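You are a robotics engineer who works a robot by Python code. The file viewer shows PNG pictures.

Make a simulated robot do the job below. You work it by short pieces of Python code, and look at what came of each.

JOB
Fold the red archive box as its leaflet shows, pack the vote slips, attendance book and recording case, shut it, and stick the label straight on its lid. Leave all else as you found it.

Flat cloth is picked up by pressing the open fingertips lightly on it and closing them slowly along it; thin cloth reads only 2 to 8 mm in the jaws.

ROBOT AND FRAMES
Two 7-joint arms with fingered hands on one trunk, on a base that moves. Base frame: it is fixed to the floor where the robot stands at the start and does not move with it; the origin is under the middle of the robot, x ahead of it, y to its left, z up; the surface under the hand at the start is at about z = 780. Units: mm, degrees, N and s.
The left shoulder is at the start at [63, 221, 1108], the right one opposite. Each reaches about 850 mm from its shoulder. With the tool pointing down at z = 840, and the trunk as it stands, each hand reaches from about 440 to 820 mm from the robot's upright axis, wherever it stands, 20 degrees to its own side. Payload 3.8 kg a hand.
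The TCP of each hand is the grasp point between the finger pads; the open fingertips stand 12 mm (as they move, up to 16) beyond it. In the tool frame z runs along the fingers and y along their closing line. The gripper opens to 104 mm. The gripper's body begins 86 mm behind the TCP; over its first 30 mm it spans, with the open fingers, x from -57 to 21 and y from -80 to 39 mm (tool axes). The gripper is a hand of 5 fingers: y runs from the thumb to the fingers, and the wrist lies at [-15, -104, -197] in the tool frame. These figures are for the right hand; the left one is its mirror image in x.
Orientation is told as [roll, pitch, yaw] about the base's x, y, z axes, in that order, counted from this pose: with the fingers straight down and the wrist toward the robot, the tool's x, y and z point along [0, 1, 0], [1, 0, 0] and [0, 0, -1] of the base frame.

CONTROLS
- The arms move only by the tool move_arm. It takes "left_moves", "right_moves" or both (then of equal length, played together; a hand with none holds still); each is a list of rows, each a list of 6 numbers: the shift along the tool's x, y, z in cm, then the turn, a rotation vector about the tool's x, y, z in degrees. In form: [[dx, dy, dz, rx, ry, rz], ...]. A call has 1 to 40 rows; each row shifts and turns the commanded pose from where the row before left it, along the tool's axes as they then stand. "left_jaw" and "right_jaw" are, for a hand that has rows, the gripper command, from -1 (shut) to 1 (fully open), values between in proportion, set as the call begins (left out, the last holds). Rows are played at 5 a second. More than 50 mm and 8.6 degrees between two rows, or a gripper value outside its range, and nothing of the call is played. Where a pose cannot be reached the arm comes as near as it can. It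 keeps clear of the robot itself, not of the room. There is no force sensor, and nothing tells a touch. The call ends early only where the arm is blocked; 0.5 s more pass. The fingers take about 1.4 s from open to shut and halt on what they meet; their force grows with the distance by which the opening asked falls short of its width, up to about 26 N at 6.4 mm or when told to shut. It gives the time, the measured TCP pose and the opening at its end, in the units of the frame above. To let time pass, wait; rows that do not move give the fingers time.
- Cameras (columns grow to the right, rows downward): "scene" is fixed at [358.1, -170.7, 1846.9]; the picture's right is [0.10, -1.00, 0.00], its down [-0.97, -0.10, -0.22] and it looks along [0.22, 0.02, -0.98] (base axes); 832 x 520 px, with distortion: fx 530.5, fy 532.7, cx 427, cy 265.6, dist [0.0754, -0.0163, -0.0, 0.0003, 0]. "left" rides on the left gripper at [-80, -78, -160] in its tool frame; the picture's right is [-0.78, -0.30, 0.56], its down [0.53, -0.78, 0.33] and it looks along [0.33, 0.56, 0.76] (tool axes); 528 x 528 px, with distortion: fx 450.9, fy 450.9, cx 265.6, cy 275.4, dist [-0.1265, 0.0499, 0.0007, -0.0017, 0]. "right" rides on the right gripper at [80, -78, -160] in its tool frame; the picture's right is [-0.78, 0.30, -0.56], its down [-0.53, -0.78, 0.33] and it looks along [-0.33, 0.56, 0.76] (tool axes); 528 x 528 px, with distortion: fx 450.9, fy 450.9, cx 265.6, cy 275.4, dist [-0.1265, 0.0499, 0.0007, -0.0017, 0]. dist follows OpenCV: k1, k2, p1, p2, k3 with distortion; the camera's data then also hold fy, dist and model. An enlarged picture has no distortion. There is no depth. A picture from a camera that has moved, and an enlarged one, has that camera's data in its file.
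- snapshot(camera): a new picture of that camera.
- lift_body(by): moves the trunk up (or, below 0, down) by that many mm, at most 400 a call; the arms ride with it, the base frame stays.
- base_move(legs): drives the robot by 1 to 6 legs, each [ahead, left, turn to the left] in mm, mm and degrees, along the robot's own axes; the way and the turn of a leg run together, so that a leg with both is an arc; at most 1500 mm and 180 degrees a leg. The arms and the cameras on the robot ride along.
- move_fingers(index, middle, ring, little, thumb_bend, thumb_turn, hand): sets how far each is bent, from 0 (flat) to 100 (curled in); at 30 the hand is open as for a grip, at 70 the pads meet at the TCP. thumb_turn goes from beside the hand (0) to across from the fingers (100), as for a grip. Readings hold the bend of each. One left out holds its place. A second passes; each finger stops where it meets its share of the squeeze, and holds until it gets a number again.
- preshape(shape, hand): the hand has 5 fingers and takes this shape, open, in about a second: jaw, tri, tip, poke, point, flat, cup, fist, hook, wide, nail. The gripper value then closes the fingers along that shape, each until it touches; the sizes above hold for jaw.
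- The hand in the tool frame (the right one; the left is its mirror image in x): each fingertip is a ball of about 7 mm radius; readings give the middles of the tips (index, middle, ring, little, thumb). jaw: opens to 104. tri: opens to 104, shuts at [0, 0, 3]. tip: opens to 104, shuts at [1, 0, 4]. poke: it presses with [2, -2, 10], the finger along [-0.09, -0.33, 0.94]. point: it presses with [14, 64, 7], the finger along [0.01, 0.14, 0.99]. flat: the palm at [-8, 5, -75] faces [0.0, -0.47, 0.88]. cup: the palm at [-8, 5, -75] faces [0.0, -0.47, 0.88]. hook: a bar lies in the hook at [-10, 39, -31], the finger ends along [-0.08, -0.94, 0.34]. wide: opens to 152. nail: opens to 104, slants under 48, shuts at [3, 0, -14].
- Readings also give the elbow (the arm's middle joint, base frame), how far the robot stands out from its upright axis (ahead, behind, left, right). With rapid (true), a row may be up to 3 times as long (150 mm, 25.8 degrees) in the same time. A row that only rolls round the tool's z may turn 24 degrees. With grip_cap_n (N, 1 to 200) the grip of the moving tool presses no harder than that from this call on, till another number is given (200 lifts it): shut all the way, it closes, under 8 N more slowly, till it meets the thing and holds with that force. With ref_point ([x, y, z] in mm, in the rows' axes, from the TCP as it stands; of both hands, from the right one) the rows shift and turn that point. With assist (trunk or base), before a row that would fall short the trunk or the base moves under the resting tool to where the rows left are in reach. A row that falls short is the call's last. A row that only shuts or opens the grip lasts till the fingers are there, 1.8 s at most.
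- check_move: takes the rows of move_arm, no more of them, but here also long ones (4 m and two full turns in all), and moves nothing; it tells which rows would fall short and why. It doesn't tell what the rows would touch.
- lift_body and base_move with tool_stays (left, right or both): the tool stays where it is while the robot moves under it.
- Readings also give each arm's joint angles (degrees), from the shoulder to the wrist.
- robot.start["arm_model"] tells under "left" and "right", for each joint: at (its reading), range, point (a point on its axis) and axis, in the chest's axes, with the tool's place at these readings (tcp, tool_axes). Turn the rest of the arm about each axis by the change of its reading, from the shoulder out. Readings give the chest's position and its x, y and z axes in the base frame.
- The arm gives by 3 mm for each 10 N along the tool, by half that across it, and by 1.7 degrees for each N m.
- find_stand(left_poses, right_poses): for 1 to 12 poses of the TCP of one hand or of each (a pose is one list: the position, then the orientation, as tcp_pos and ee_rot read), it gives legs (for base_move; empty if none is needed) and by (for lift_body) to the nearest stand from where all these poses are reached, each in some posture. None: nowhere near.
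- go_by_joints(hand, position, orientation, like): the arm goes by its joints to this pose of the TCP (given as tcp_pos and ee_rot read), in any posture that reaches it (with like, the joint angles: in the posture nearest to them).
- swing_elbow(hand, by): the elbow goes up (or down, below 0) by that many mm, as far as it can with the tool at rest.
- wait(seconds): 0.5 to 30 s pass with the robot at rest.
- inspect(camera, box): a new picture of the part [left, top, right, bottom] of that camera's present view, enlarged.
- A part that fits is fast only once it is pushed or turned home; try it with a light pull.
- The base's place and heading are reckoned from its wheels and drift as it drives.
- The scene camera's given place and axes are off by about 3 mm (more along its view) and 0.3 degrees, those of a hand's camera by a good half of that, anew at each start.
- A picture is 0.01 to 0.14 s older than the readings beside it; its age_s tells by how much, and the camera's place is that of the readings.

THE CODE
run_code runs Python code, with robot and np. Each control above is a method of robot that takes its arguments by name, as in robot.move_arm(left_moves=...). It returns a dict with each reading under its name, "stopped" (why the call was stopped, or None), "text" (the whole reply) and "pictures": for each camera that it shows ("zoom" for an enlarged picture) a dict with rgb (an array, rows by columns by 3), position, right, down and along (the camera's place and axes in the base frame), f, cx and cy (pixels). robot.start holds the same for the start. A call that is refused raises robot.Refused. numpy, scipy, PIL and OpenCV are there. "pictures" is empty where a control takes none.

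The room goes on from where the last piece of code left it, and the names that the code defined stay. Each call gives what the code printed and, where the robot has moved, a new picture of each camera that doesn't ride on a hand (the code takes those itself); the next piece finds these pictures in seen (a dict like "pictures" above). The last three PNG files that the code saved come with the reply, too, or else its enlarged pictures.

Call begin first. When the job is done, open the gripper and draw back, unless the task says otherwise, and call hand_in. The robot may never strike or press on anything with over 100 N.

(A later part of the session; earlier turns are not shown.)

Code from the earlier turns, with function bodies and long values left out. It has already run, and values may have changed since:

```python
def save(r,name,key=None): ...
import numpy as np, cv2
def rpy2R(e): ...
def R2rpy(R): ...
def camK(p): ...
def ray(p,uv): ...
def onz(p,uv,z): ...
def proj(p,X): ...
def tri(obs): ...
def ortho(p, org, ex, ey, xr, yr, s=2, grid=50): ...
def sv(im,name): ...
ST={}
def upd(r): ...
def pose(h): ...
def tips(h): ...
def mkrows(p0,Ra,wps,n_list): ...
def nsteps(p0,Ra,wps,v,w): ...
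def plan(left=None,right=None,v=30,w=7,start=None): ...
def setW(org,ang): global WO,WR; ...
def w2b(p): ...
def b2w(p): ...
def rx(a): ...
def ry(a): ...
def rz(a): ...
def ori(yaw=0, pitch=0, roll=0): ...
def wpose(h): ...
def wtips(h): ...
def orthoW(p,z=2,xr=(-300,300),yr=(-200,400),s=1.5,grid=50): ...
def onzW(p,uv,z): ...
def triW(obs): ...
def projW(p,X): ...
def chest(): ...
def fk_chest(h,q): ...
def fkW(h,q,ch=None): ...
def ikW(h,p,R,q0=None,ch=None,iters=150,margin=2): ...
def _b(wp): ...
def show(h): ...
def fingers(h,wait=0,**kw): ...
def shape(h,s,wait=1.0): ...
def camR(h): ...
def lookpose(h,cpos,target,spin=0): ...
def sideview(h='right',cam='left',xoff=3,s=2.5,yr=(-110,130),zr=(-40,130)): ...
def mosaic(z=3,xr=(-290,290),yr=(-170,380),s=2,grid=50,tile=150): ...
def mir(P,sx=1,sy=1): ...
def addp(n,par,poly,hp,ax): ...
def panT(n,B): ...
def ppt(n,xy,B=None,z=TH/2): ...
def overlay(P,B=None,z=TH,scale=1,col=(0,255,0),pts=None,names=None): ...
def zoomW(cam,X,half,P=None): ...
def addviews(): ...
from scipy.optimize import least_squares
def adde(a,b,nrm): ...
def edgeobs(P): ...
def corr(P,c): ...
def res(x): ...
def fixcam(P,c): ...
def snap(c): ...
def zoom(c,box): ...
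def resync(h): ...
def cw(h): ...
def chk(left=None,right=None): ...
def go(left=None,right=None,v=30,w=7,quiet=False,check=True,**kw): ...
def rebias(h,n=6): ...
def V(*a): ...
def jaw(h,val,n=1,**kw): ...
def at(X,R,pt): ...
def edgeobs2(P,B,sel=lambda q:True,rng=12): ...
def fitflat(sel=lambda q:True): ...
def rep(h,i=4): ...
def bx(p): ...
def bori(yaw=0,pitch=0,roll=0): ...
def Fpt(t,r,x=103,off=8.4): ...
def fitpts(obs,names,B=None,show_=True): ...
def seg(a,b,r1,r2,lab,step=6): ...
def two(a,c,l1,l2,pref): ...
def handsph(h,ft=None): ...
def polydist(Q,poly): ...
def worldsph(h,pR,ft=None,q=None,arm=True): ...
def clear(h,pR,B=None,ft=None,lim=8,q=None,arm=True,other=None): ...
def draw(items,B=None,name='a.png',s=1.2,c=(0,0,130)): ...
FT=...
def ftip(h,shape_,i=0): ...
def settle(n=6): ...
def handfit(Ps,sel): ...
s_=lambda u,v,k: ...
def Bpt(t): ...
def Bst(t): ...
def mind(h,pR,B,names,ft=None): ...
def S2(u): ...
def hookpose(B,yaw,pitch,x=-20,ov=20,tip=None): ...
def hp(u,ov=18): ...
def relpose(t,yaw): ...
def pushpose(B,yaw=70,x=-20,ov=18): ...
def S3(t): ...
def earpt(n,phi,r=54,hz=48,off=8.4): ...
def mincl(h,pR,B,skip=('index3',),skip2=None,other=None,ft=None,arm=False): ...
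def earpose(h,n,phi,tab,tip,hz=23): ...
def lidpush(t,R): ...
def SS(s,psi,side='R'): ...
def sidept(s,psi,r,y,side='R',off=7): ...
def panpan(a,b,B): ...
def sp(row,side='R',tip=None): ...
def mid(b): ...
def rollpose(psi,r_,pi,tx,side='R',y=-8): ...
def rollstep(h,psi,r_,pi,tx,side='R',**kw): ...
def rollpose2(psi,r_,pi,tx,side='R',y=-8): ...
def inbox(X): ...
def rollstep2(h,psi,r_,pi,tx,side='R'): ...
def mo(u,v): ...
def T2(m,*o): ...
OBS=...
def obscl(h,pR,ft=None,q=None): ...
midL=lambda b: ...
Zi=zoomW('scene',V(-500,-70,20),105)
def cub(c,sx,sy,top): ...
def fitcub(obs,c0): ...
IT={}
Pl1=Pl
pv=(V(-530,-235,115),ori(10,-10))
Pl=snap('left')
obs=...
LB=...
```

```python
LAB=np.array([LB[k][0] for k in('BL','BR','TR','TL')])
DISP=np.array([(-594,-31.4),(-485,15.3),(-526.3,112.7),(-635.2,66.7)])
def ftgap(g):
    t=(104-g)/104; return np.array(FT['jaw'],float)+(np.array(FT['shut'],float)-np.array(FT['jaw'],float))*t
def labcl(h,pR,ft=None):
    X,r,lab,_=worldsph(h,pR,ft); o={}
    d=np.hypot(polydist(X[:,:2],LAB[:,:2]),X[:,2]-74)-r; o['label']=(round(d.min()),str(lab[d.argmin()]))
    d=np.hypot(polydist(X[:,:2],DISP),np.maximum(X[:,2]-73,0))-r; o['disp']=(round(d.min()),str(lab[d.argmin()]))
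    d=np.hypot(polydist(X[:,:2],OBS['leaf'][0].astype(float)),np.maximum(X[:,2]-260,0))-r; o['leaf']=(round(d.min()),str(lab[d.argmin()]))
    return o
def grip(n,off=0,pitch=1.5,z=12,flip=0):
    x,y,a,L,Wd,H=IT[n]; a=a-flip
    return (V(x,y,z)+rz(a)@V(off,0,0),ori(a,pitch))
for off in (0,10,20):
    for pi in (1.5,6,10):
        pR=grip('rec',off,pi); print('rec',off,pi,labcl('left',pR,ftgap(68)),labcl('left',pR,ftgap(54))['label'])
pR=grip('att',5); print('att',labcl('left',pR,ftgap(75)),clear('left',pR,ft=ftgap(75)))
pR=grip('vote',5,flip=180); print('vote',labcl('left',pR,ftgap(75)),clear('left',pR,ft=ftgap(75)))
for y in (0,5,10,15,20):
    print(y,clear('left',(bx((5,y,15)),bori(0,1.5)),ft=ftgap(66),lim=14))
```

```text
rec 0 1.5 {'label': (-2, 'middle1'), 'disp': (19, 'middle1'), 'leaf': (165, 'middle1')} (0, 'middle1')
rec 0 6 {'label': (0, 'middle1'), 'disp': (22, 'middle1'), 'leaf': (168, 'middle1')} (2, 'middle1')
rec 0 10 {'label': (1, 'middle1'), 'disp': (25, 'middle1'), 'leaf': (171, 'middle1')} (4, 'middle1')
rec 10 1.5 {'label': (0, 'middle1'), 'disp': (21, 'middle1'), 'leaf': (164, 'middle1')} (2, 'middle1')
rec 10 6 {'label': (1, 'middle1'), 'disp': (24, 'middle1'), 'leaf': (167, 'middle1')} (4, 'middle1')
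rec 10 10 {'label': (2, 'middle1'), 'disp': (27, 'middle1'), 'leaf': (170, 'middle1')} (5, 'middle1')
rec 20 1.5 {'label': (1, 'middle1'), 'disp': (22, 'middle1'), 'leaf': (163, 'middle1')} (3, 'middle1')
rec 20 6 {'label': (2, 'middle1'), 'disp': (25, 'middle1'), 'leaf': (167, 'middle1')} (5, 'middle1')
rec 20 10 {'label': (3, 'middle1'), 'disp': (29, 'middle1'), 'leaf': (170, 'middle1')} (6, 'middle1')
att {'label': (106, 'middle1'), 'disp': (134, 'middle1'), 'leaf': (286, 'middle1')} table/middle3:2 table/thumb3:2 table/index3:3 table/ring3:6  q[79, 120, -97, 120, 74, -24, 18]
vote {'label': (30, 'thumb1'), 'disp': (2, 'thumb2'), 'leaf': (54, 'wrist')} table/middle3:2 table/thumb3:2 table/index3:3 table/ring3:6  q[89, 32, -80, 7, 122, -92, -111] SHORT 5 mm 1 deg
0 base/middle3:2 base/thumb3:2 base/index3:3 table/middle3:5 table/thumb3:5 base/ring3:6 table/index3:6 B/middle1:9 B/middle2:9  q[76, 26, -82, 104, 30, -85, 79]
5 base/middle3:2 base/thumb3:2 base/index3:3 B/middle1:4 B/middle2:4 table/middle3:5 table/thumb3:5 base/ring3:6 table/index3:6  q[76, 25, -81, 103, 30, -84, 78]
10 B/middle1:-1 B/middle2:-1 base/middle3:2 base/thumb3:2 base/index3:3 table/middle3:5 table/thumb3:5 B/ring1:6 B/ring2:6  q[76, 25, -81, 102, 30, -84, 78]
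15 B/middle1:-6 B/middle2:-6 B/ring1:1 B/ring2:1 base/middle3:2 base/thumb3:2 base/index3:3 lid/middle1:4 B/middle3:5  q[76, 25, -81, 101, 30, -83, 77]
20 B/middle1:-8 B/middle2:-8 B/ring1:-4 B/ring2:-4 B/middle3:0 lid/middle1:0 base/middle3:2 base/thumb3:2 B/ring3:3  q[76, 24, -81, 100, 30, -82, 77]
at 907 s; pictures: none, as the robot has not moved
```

```python
for off in (-20,-10,20,30,40):
    pR=grip('vote',off,flip=180); print('vote',off,labcl('left',pR,ftgap(68)),clear('left',pR,ft=ftgap(68),lim=0))
for off in (20,30): print(chk([(grip('vote',off,flip=180,z=120)),grip('vote',off,flip=180)]))
x,y,a,L,Wd,H=IT['rec']
for oy in (-5,-10):
    pR=(V(x,y,12)+rz(a)@V(0,oy,0),ori(a-90,1.5)); print('rec long',oy,labcl('left',pR,ftgap(104)),clear('left',pR,ft=ftgap(104),lim=0), chk([(pR[0]+V(0,0,100),pR[1]),pR]))
print(ST['trunk travel left (down, up)'] if 'trunk travel left (down, up)' in ST else None)
```

```text
vote -20 {'label': (38, 'thumb1'), 'disp': (11, 'thumb2'), 'leaf': (29, 'wrist')}   q[90, 30, -76, 4, 117, -91, -111] SHORT 23 mm 3 deg
vote -10 {'label': (35, 'thumb1'), 'disp': (8, 'thumb2'), 'leaf': (39, 'wrist')}   q[89, 30, -76, 4, 117, -92, -111] SHORT 17 mm 2 deg
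vote 20 {'label': (27, 'thumb1'), 'disp': (8, 'thumb2'), 'leaf': (69, 'wrist')}   q[87, 42, -82, 24, 125, -89, -105]
vote 30 {'label': (24, 'thumb1'), 'disp': (16, 'thumb2'), 'leaf': (79, 'wrist')}   q[86, 48, -83, 35, 126, -86, -101]
vote 40 {'label': (22, 'thumb1'), 'disp': (25, 'thumb2'), 'leaf': (89, 'wrist')}   q[86, 52, -83, 42, 126, -83, -99]
every row is in reach
every row is in reach
rec long -5 {'label': (11, 'little1'), 'disp': (45, 'little1'), 'leaf': (178, 'palm')}   q[88, 73, -94, 53, 135, -82, -106] every row is in reach
rec long -10 {'label': (16, 'little1'), 'disp': (50, 'little1'), 'leaf': (183, 'palm')}   q[88, 75, -94, 55, 136, -82, -105] every row is in reach
[-185.0, 272.0]
at 907 s; pictures: scene
```

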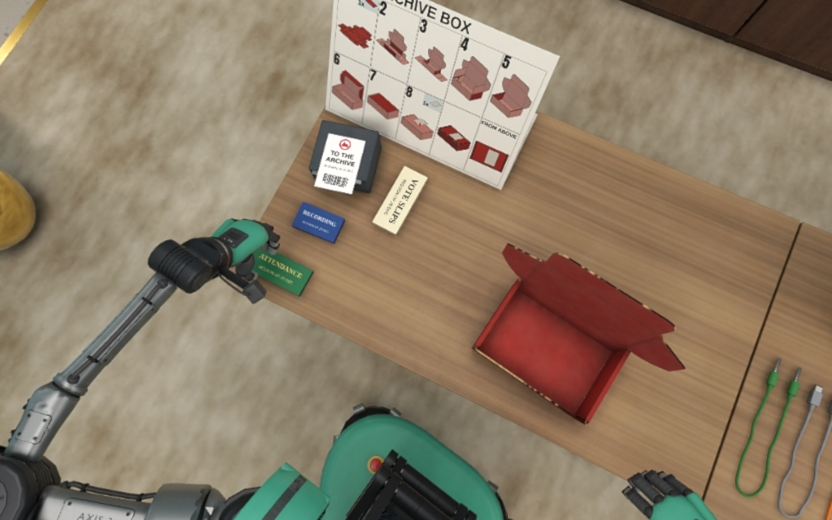

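```python
jaw('left',0.35,n=1); print(ST['left_finger_gap'])
g=grip('vote',30,flip=180)
go(left=[(V(-430,-110,130),ori(-50,0)),(g[0]+V(0,0,90),g[1])],v=30)
go(left=(g[0]+V(0,0,22),g[1]),v=15)
Pl=snap('left')
def cubov(P,c,scale=2,im=None,col=(0,255,0)):
    if im is None: im=cv2.resize(P['rgb'],None,fx=scale,fy=scale,interpolation=cv2.INTER_CUBIC)
    for top in (0,1):
        uv=projW(P,np.array([cub(c,sx,sy,top) for sx,sy in((1,1),(1,-1),(-1,-1),(-1,1))]))
        cv2.polylines(im,[((uv+.5)*scale-.5).round().astype(np.int32)],True,col,1,cv2.LINE_AA)
    return im
sv(cubov(Pl,IT['vote']),'b.png'); print(wtips('left'),ST['left_finger_gap'])
```

```text
68.7
left at [-417.9    8.5  102.2] err [0.9 0.2 0.2] rot err [ 0.3 -0.1 -0.3] q [ 92.  51. -76.  41. 120. -92. -93.]
left at [-419.2    8.4   33.7] err [-0.4  0.2 -0.3] rot err [ 0.1  0.1 -0.3] q [ 85.  48. -75.  36. 119. -88. -99.]
[[-377.1    8.    31.8]
 [-378.8   24.7   29.8]
 [-381.2   42.2   34.9]
 [-381.4   56.8   48.3]
 [-462.5    3.3   28.8]] 68.8
at 913 s; pictures: scene, b.png
```

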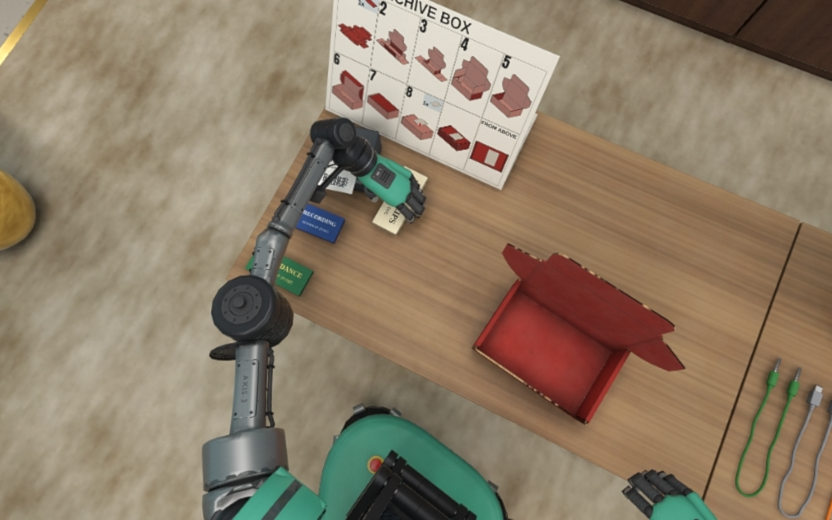

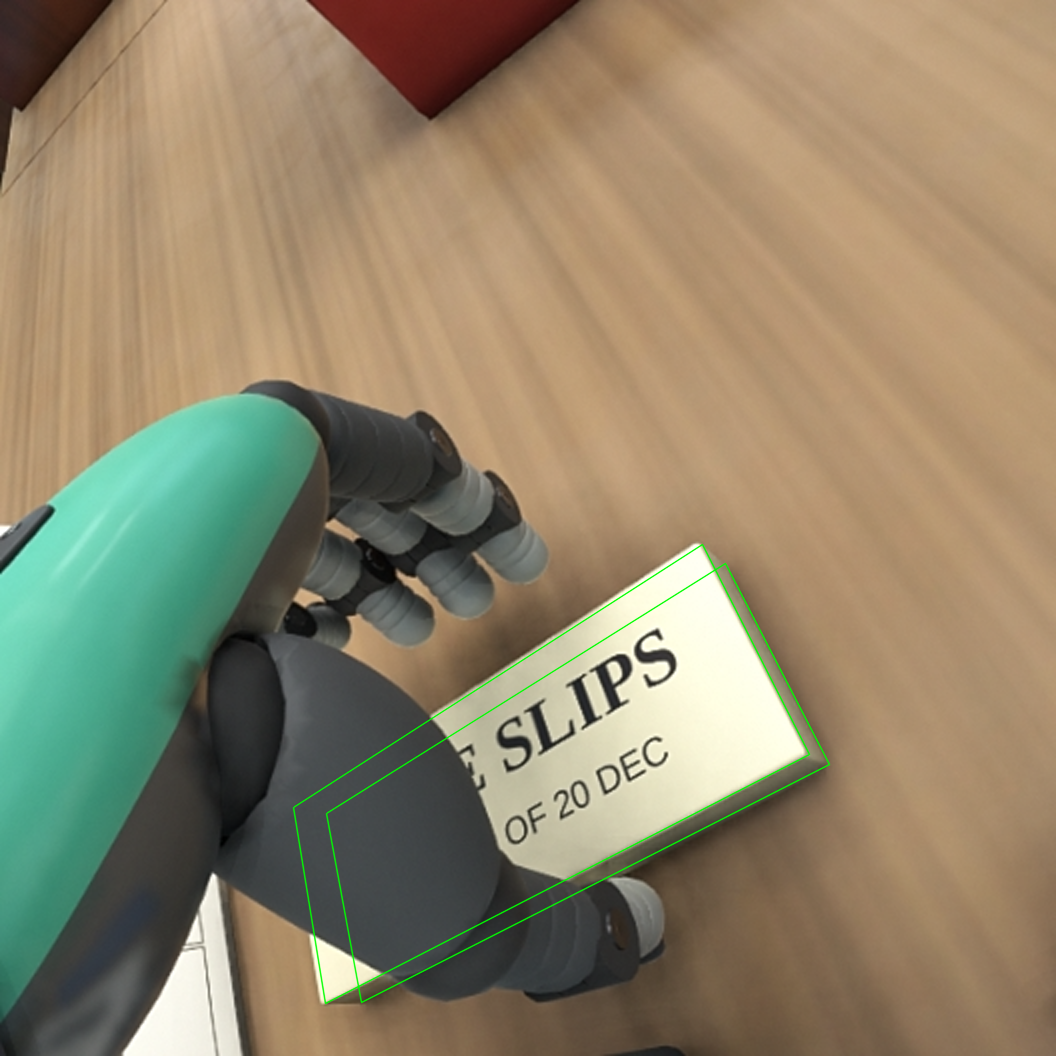

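```python
g=grip('vote',30,pitch=0.5,z=11.5,flip=180)
go(left=g,v=8)
jaw('left',-1,n=3,grip_cap_n=16); print(ST['left_finger_gap'],ST['left_bend'],wtips('left'))
go(left=(g[0]+V(0,0,25),g[1]),v=8)
Pl=snap('left')
c=IT['vote'].copy()
im=cv2.resize(Pl['rgb'],None,fx=2,fy=2,interpolation=cv2.INTER_CUBIC)
def held(c,g,pR,top=1):
    X=np.array([cub(c,sx,sy,top) for sx,sy in((1,1),(1,-1),(-1,-1),(-1,1))]); return (X-g[0])@g[1]@pR[1].T+pR[0]
def polyov(im,P,X,scale=2,col=(0,255,0)):
    cv2.polylines(im,[((projW(P,X)+.5)*scale-.5).round().astype(np.int32)],True,col,1,cv2.LINE_AA); return im
sv(polyov(im,Pl,held(c,g,wpose('left'))),'b.png'); print(ST['left_finger_gap'])
```

```text
left at [-418.9    9.4   11.3] err [-0.1  1.1 -0.2] rot err [ 0.1  0.1 -0.2] q [  83.   46.  -75.   33.  118.  -87. -101.]
49.9 [51.0, 51.0, 51.0, 55.0, 51.0, 100.0] [[-386.6    7.6    7.2]
 [-389.1   24.     7.9]
 [-391.5   41.    12.3]
 [-395.8   54.5   24.5]
 [-452.4    4.     7.9]]
left at [-418.4    7.9   36.3] err [ 0.4 -0.4 -0.2] rot err [ 0.1  0.2 -0.2] q [ 85.  48. -77.  37. 120. -87. -98.]
49.0
at 917 s; pictures: scene, b.png
```

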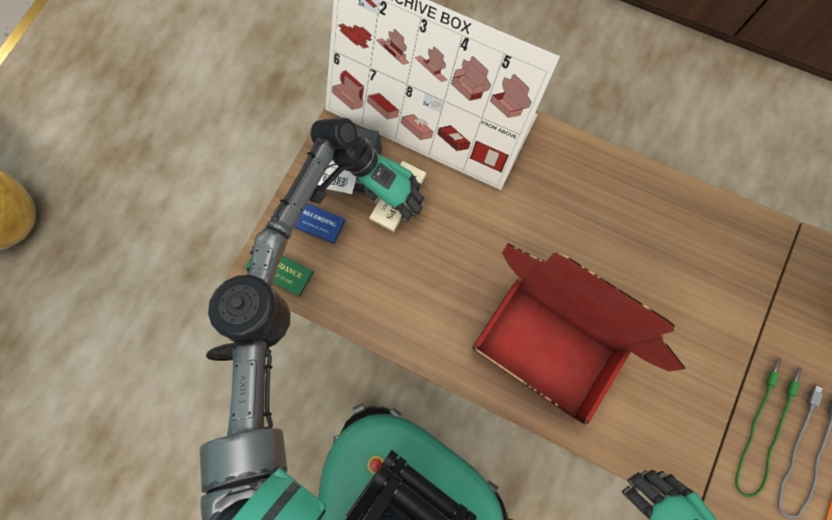

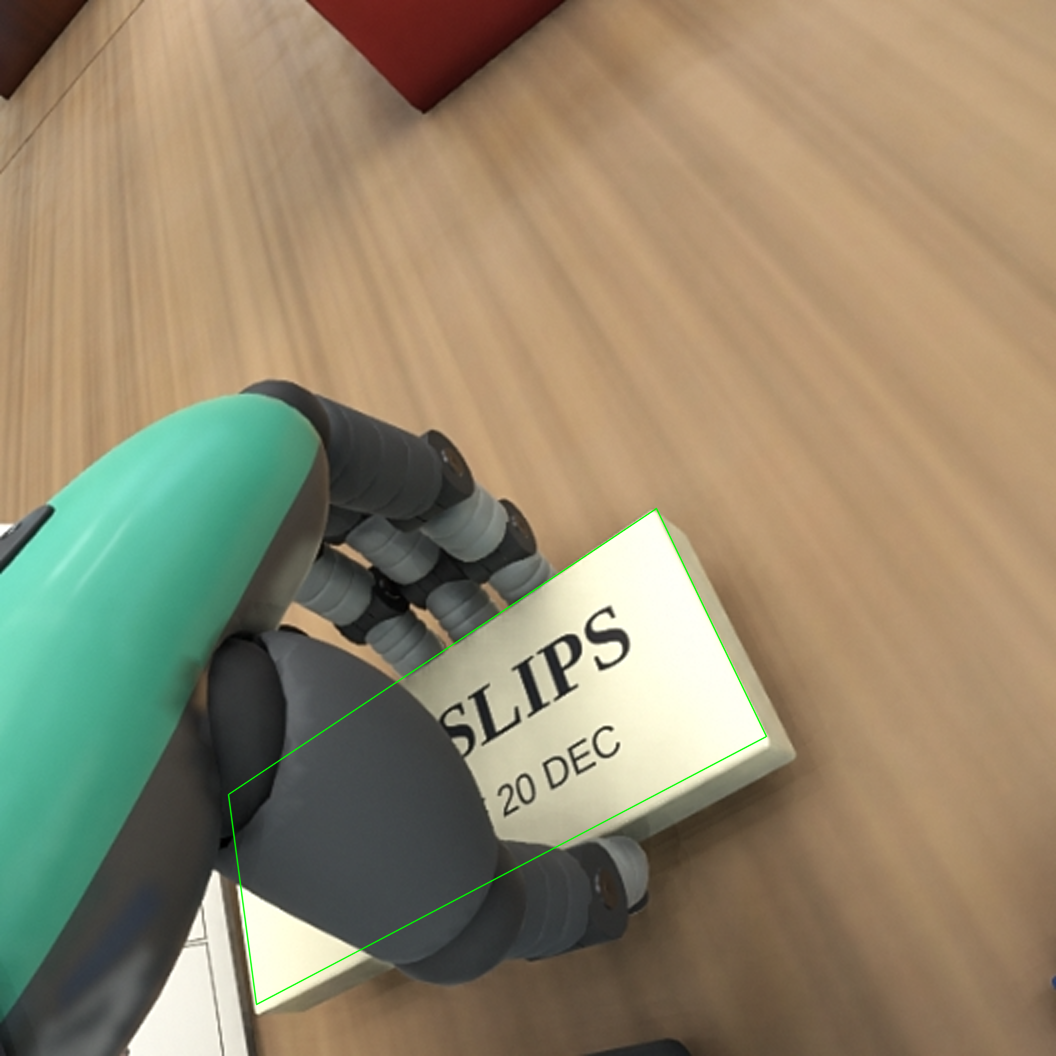

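```python
Rp=bori(0,0.5)
wl=[(g[0]+V(15,-20,110),g[1]),(V(-300,-80,125),ori(-40,0.5)),(bx((-120,-25,120)),Rp),(bx((28,-5,120)),Rp),(bx((28,0,45)),Rp)]
for w_ in wl: print(clear('left',w_,lim=15,other=worldsph('right',cw('right'))),labcl('left',w_))
go(left=wl,v=22,w=5)
Pl=snap('left'); im=overlay(Pl,scale=2,names=['base','F','IR','IL','B'])
sv(polyov(im,Pl,held(c,g,wpose('left')),col=(0,128,255)),'b.png'); print(ST['left_finger_gap'])
```

```text
q[92, 58, -76, 55, 120, -90, -85] {'label': (63, 'thumb3'), 'disp': (65, 'thumb3'), 'leaf': (109, 'wrist')}
  q[88, 83, -77, 113, 96, -54, -13] {'label': (181, 'little3'), 'disp': (181, 'little3'), 'leaf': (188, 'ring1')}
  q[92, 52, -83, 124, 50, -82, 74] {'label': (306, 'elbow'), 'disp': (319, 'little3'), 'leaf': (222, 'ring1')}
  q[95, 22, -86, 104, 48, -88, 83] {'label': (298, 'elbow'), 'disp': (321, 'elbow'), 'leaf': (302, 'ring1')}
lid/middle1:13 lid/middle2:13 B/middle1:14 B/middle2:14  q[84, 22, -87, 101, 38, -84, 83] {'label': (276, 'elbow'), 'disp': (301, 'elbow'), 'leaf': (299, 'ring1')}
left at [ 18.3 -44.7  43.9] err [-0.6  0.2 -1.1] rot err [ 0.  -0.1 -0.2] q [ 88.  22. -90. 102.  40. -82.  85.]
48.5
at 924 s; pictures: scene, b.png
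```

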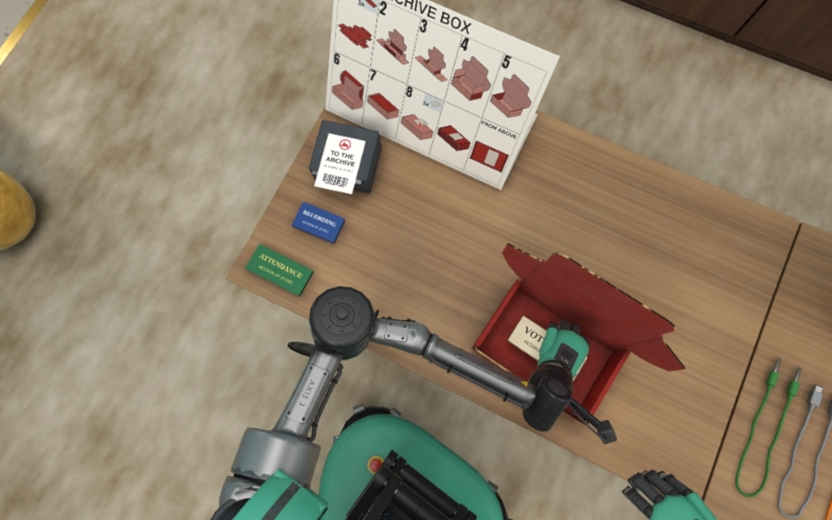

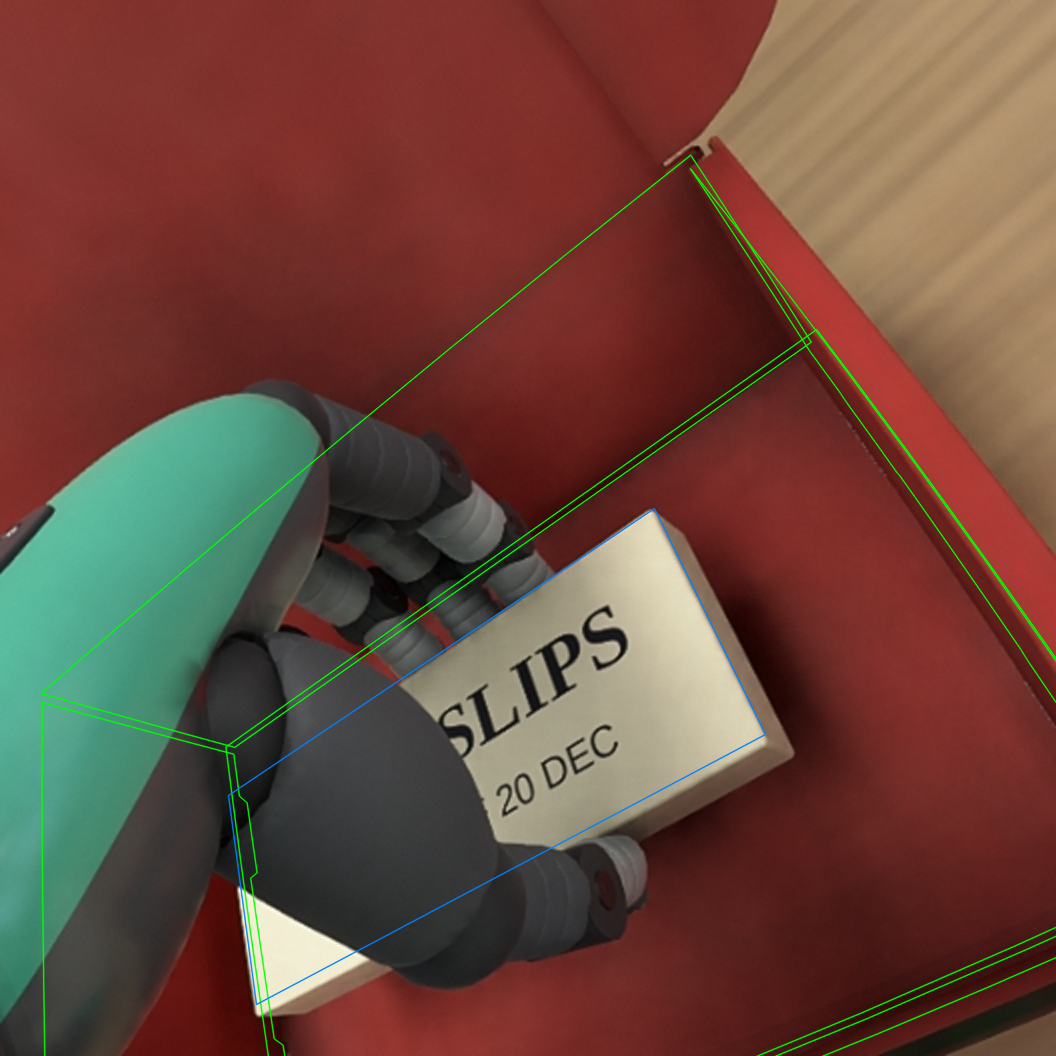

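```python
go(left=(bx((28,3,14.8)),Rp),v=8)
jaw('left',0.25,n=2); print(ST['left_finger_gap'])
go(left=[(bx((28,2,35)),Rp),(bx((25,-8,115)),Rp)],v=18)
g=grip('att',4,pitch=0.5,z=11.5)
wl=[(bx((-150,-40,120)),bori(-15,0)),(V(-400,-150,110),ori(-5,0)),(g[0]+V(0,0,70),g[1]),(g[0]+V(0,0,22),g[1])]
for w_ in wl: print(clear('left',w_,lim=15),labcl('left',w_))
go(left=wl,v=30,left_jaw=0.42)
Pl=snap('left'); sv(cubov(Pl,IT['att']),'b.png'); print(wtips('left'),ST['left_finger_gap'])
```

```text
left at [ 17.7 -43.1  14.4] err [-1.1 -1.1 -0.4] rot err [-0.1 -0.  -0.2] q [ 86.  21. -93.  99.  37. -79.  86.]
65.0
left at [ 16.3 -55.1 114.2] err [ 0.2 -2.1 -0.8] rot err [-0.   0.  -0.2] q [ 93.  23. -85. 106.  47. -89.  83.]
  q[91, 64, -82, 128, 57, -70, 55] {'label': (301, 'little3'), 'disp': (300, 'little3'), 'leaf': (220, 'ring1')}
  q[88, 107, -83, 128, 77, -49, 22] {'label': (102, 'little3'), 'disp': (132, 'little3'), 'leaf': (234, 'middle1')}
  q[83, 124, -88, 122, 85, -36, 11] {'label': (115, 'middle1'), 'disp': (143, 'middle1'), 'leaf': (288, 'middle1')}
  q[73, 121, -90, 120, 79, -25, 17] {'label': (106, 'middle1'), 'disp': (136, 'middle1'), 'leaf': (288, 'middle1')}
left at [-528.4 -226.9   32.1] err [ 1.  -1.9 -1.4] rot err [-0.1  0.1 -0.4] q [ 86. 121. -98. 120.  78. -31.  13.]
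[[-529.  -181.9   28.4]
 [-544.9 -184.5   29.1]
 [-562.6 -186.4   32.5]
 [-577.8 -188.1   46.3]
 [-521.2 -271.2   28.5]] 73.8
at 934 s; pictures: scene, b.png
```

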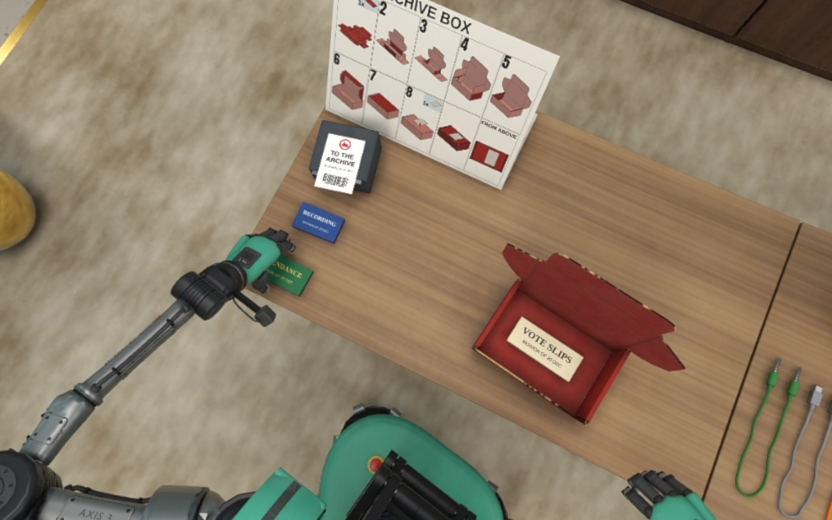

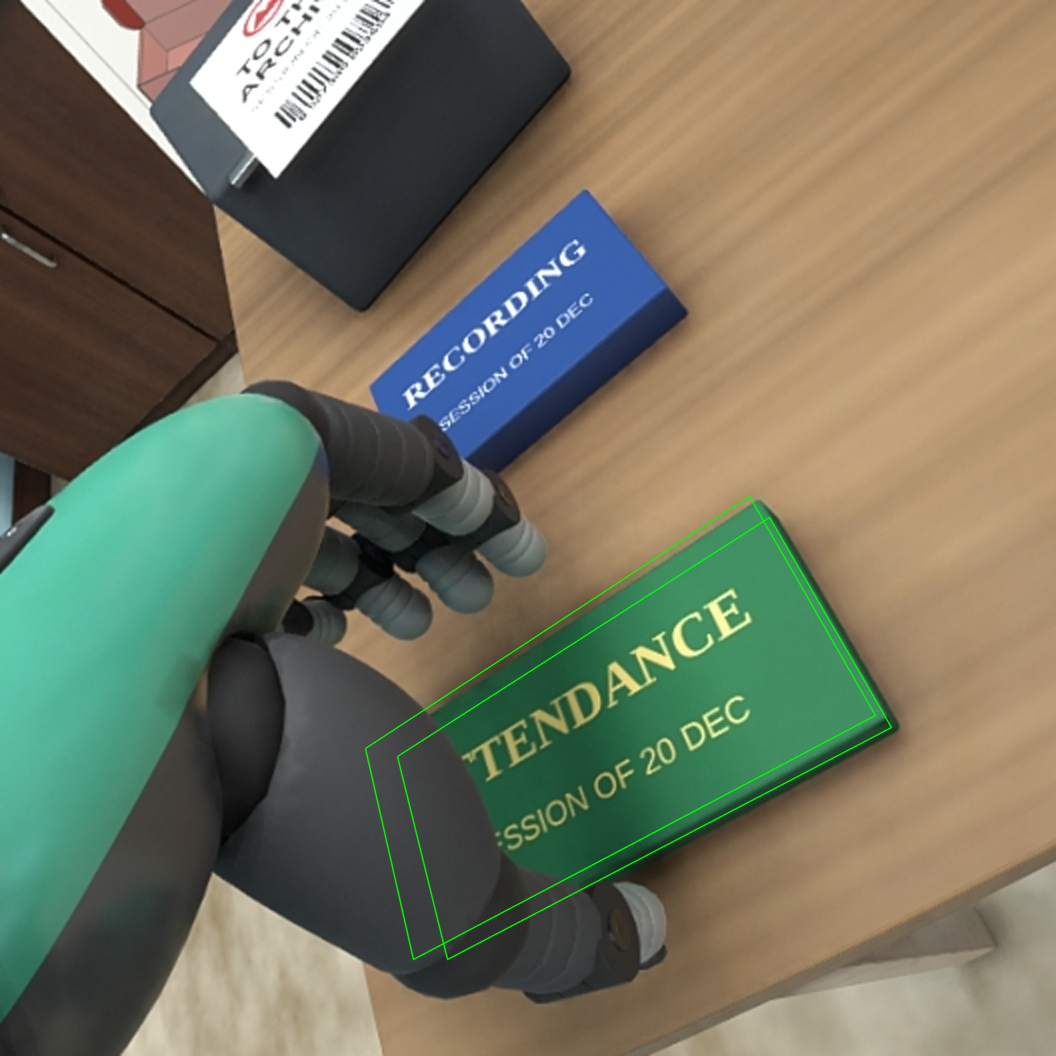

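```python
g=grip('att',4,pitch=0.5,z=12.3)
go(left=g,v=8)
jaw('left',-1,n=3,grip_cap_n=16); print(ST['left_finger_gap'],ST['left_bend'],wtips('left'))
gm=wpose('left')
go(left=(g[0]+V(0,0,25),g[1]),v=8)
Pl=snap('left'); c=IT['att'].copy()
im=cv2.resize(Pl['rgb'],None,fx=2,fy=2,interpolation=cv2.INTER_CUBIC)
sv(polyov(im,Pl,held(c,gm,wpose('left'))),'b.png'); print(ST['left_finger_gap'])
```

```text
left at [-529.3 -223.4   11.1] err [ 0.1  1.6 -1.2] rot err [-0.1  0.1 -0.4] q [  86.  119. -102.  119.   74.  -28.   15.]
51.1 [50.0, 51.0, 51.0, 55.0, 51.0, 100.0] [[-528.6 -190.1    7.5]
 [-545.4 -191.2    7.5]
 [-561.2 -195.    11.4]
 [-575.4 -200.1   23.9]
 [-523.3 -257.7    7.7]]
left at [-529.1 -225.3   37.6] err [ 0.3 -0.4  0.3] rot err [-0.1  0.1 -0.4] q [ 86. 121. -98. 120.  78. -32.  12.]
51.1
at 938 s; pictures: scene, b.png
```

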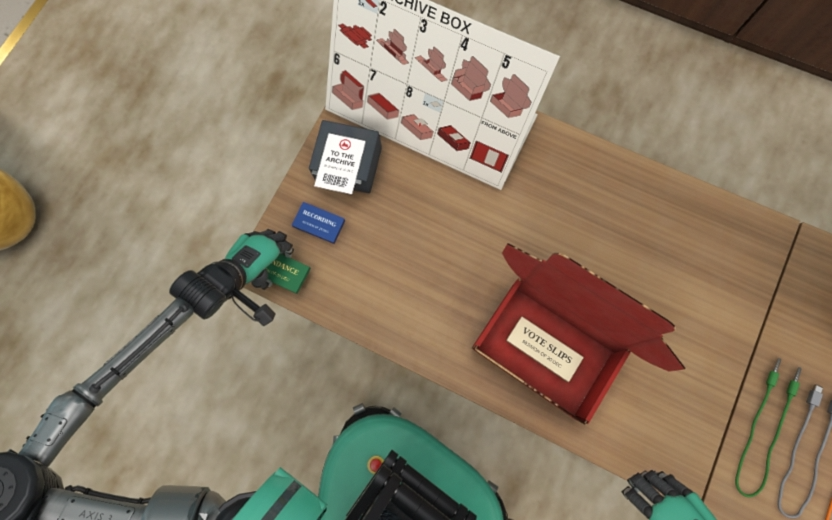

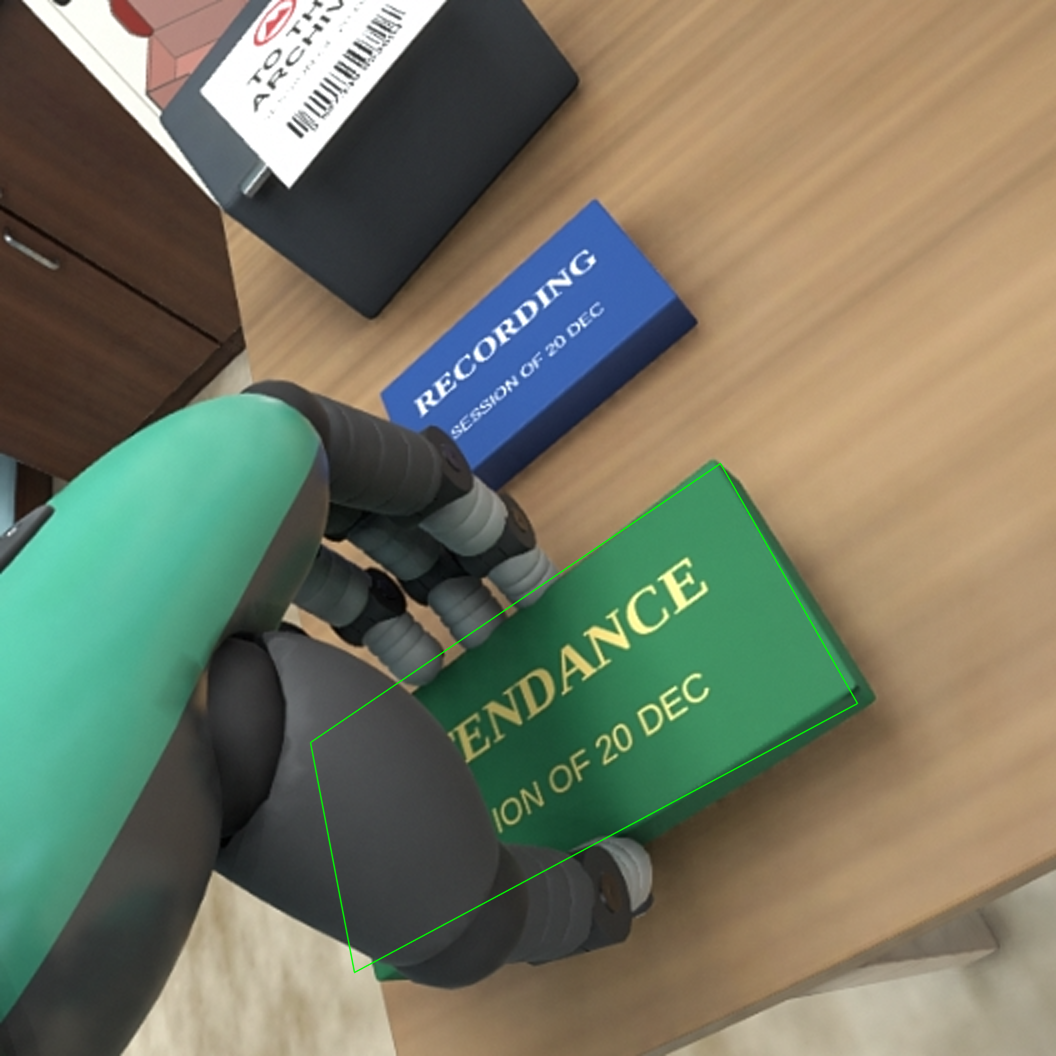

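```python
go(left=(g[0]+V(0,0,1.0),g[1]),v=6)
Pl=snap('left'); im=cv2.resize(Pl['rgb'],None,fx=2,fy=2,interpolation=cv2.INTER_CUBIC); sv(polyov(im,Pl,held(c,gm,wpose('left'))),'a.png')
print(ST['left_finger_gap'],wtips('left'))
jaw('left',0.42,n=2)
Pl=snap('left'); sv(cubov(Pl,IT['att']),'b.png'); print(wtips('left'))
```

```text
left at [-530.6 -225.1   14.4] err [-1.2 -0.1  1.1] rot err [-0.   0.1 -0.4] q [  85.  119. -101.  119.   75.  -28.   15.]
50.7 [[-529.2 -192.1   11. ]
 [-545.4 -194.7   10.6]
 [-561.5 -197.4   14.7]
 [-577.  -203.    27.5]
 [-526.3 -259.3   10.7]]
[[-530.5 -180.1    9.8]
 [-546.8 -183.5    9.2]
 [-562.8 -185.2   14.1]
 [-579.4 -185.8   27.5]
 [-523.7 -268.9   10.5]]
at 940 s; pictures: scene, a.png, b.png
```

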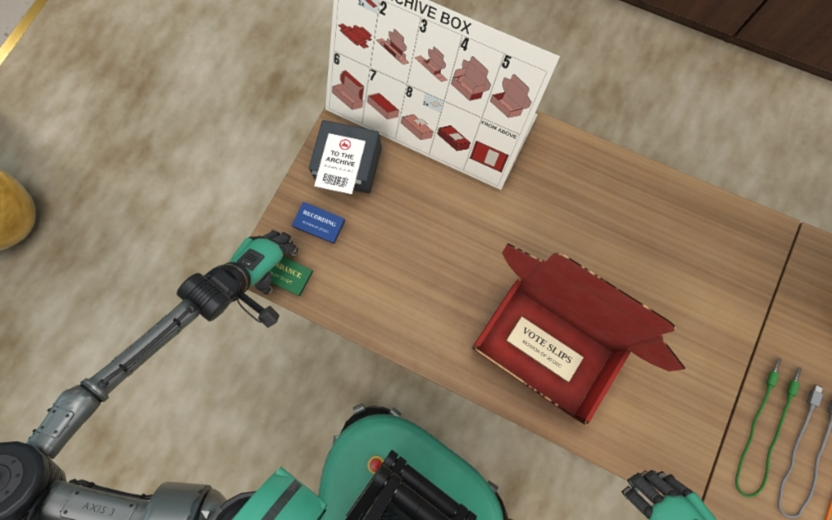

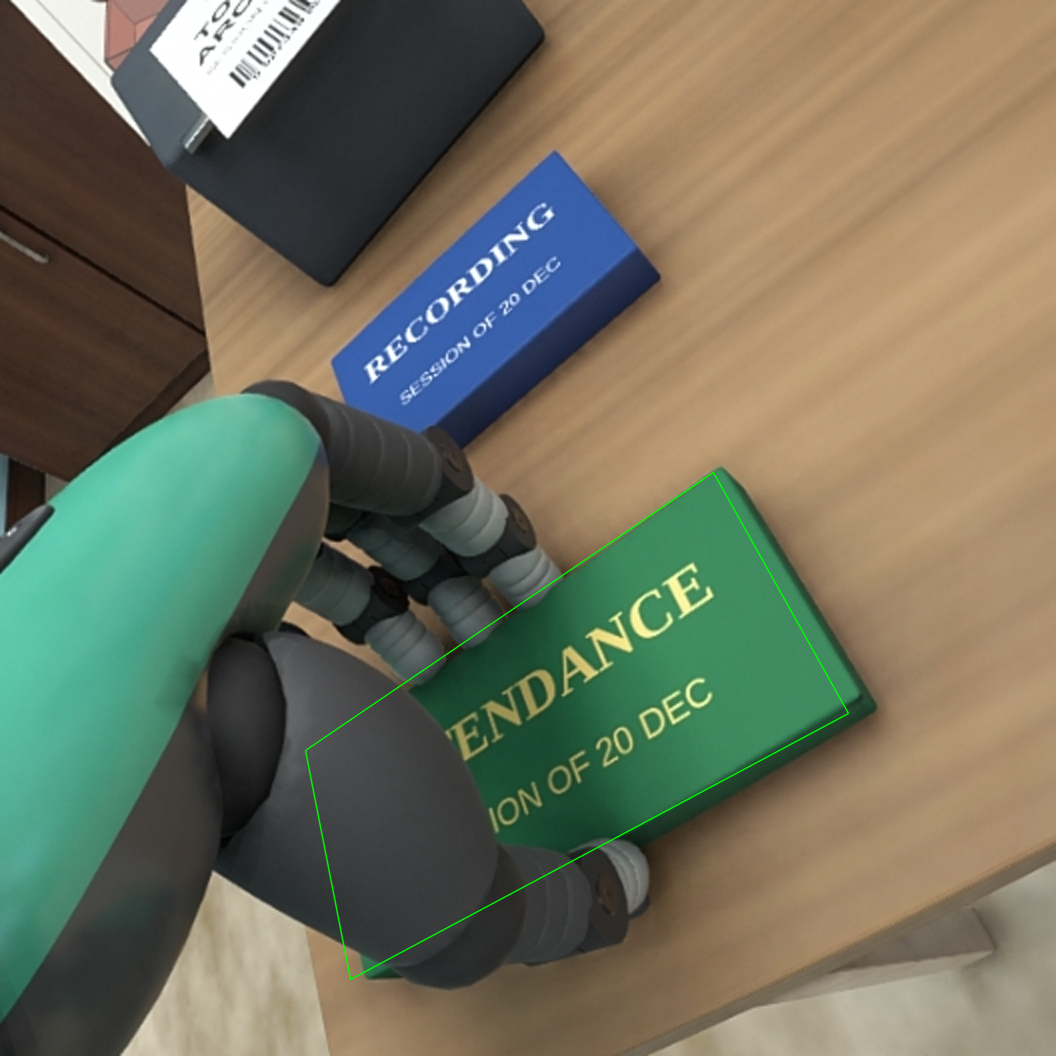

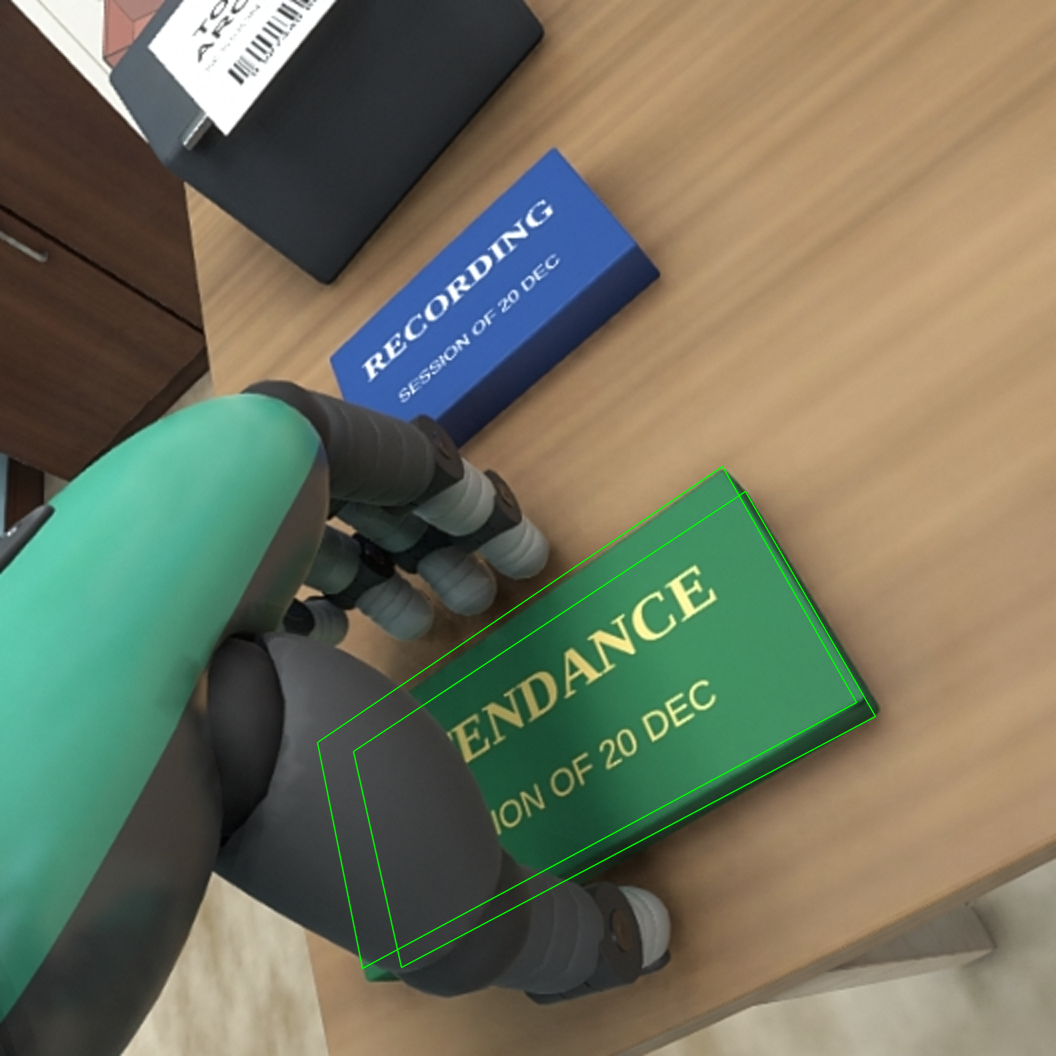

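```python
IT['att']=np.array([-533.3,-226.3,10,123.4,57.8,11.5]); c=IT['att'].copy()
g=grip('att',2,pitch=0.5,z=10.3)
go(left=g,v=6)
jaw('left',-1,n=3,grip_cap_n=22); print(ST['left_finger_gap'],ST['left_bend'],wtips('left'))
gm=wpose('left'); P0=snap('left')
go(left=(g[0]+V(0,0,30),g[1]),v=8)
robot.wait(seconds=1.5)
Pl=snap('left')
sv(np.hstack([polyov(cv2.resize(P0['rgb'],None,fx=1.4,fy=1.4),P0,held(c,gm,gm),1.4),polyov(cv2.resize(Pl['rgb'],None,fx=1.4,fy=1.4),Pl,held(c,gm,wpose('left')),1.4)]),'b.png'); print(ST['left_finger_gap'])
```

```text
left at [-531.7 -226.4   11.2] err [-0.4 -0.5  0.9] rot err [-0.1 -0.  -0.2] q [  85.  119. -101.  119.   72.  -28.   18.]
54.3 [51.0, 51.0, 52.0, 55.0, 47.0, 99.0] [[-531.5 -193.5    7.2]
 [-548.3 -197.     7.2]
 [-564.  -200.4   11.8]
 [-577.8 -203.9   23.6]
 [-524.6 -264.2    7.6]]
left at [-531.8 -225.    40.5] err [-0.5  1.   0.2] rot err [-0.1 -0.  -0.2] q [ 86. 122. -97. 121.  77. -33.  15.]
48.1
at 945 s; pictures: scene, b.png
```

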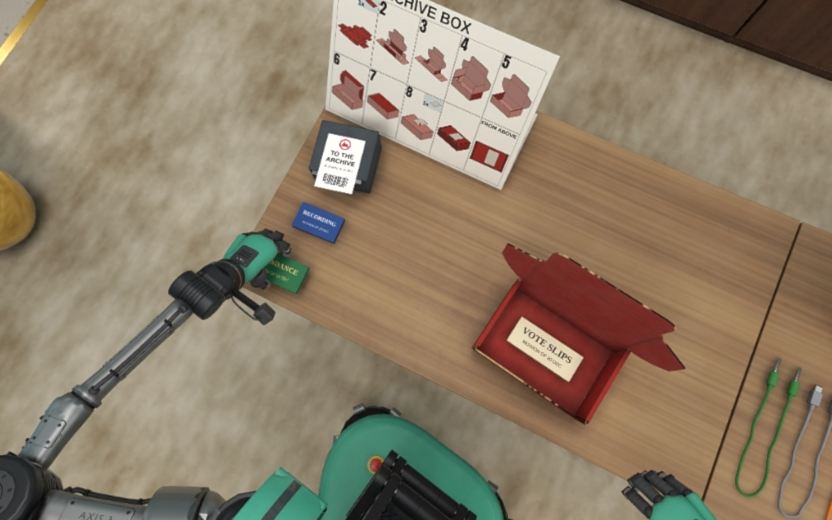

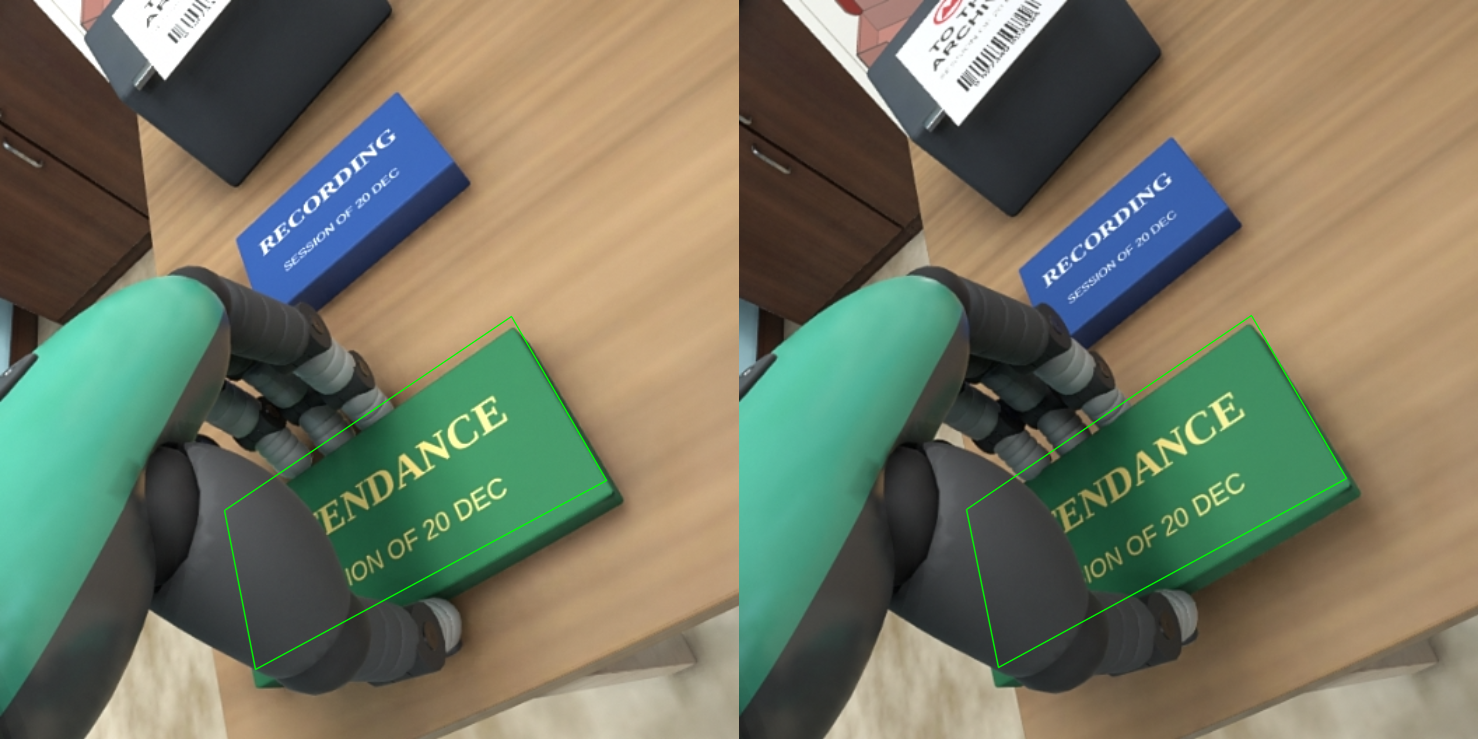

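```python
go(left=(g[0]+V(0,0,12),g[1]),v=8)
out=[]
for k in range(3):
    upd(robot.wait(seconds=2.5)); print(ST['left_finger_gap'],ST['left_bend'],ST['left_fingertips'])
    out.append(zoom('left',[150,200,470,520])['rgb'])
sv(np.hstack(out),'b.png')
```

```text
left at [-532.  -227.3   21.3] err [-0.7 -1.3 -1. ] rot err [-0.1 -0.  -0.2] q [  86.  120. -100.  120.   74.  -30.   17.]
46.6 [52.0, 52.0, 52.0, 57.0, 55.0, 100.0] [[-4.5, 30.8, 4.4], [10.7, 30.4, 3.6], [27.0, 30.7, 0.2], [41.7, 27.2, -12.0], [-0.1, -36.1, 2.7]]
46.5 [52.0, 52.0, 52.0, 57.0, 55.0, 100.0] [[-4.5, 30.8, 4.4], [10.7, 30.4, 3.6], [27.0, 30.7, 0.2], [41.7, 27.2, -12.0], [-1.2, -36.1, 2.6]]
46.5 [52.0, 52.0, 52.0, 57.0, 55.0, 100.0] [[-5.4, 31.1, 4.0], [10.7, 30.4, 3.6], [27.0, 30.7, 0.2], [41.7, 27.2, -12.0], [-1.2, -36.1, 2.6]]
at 953 s; pictures: scene, b.png
```

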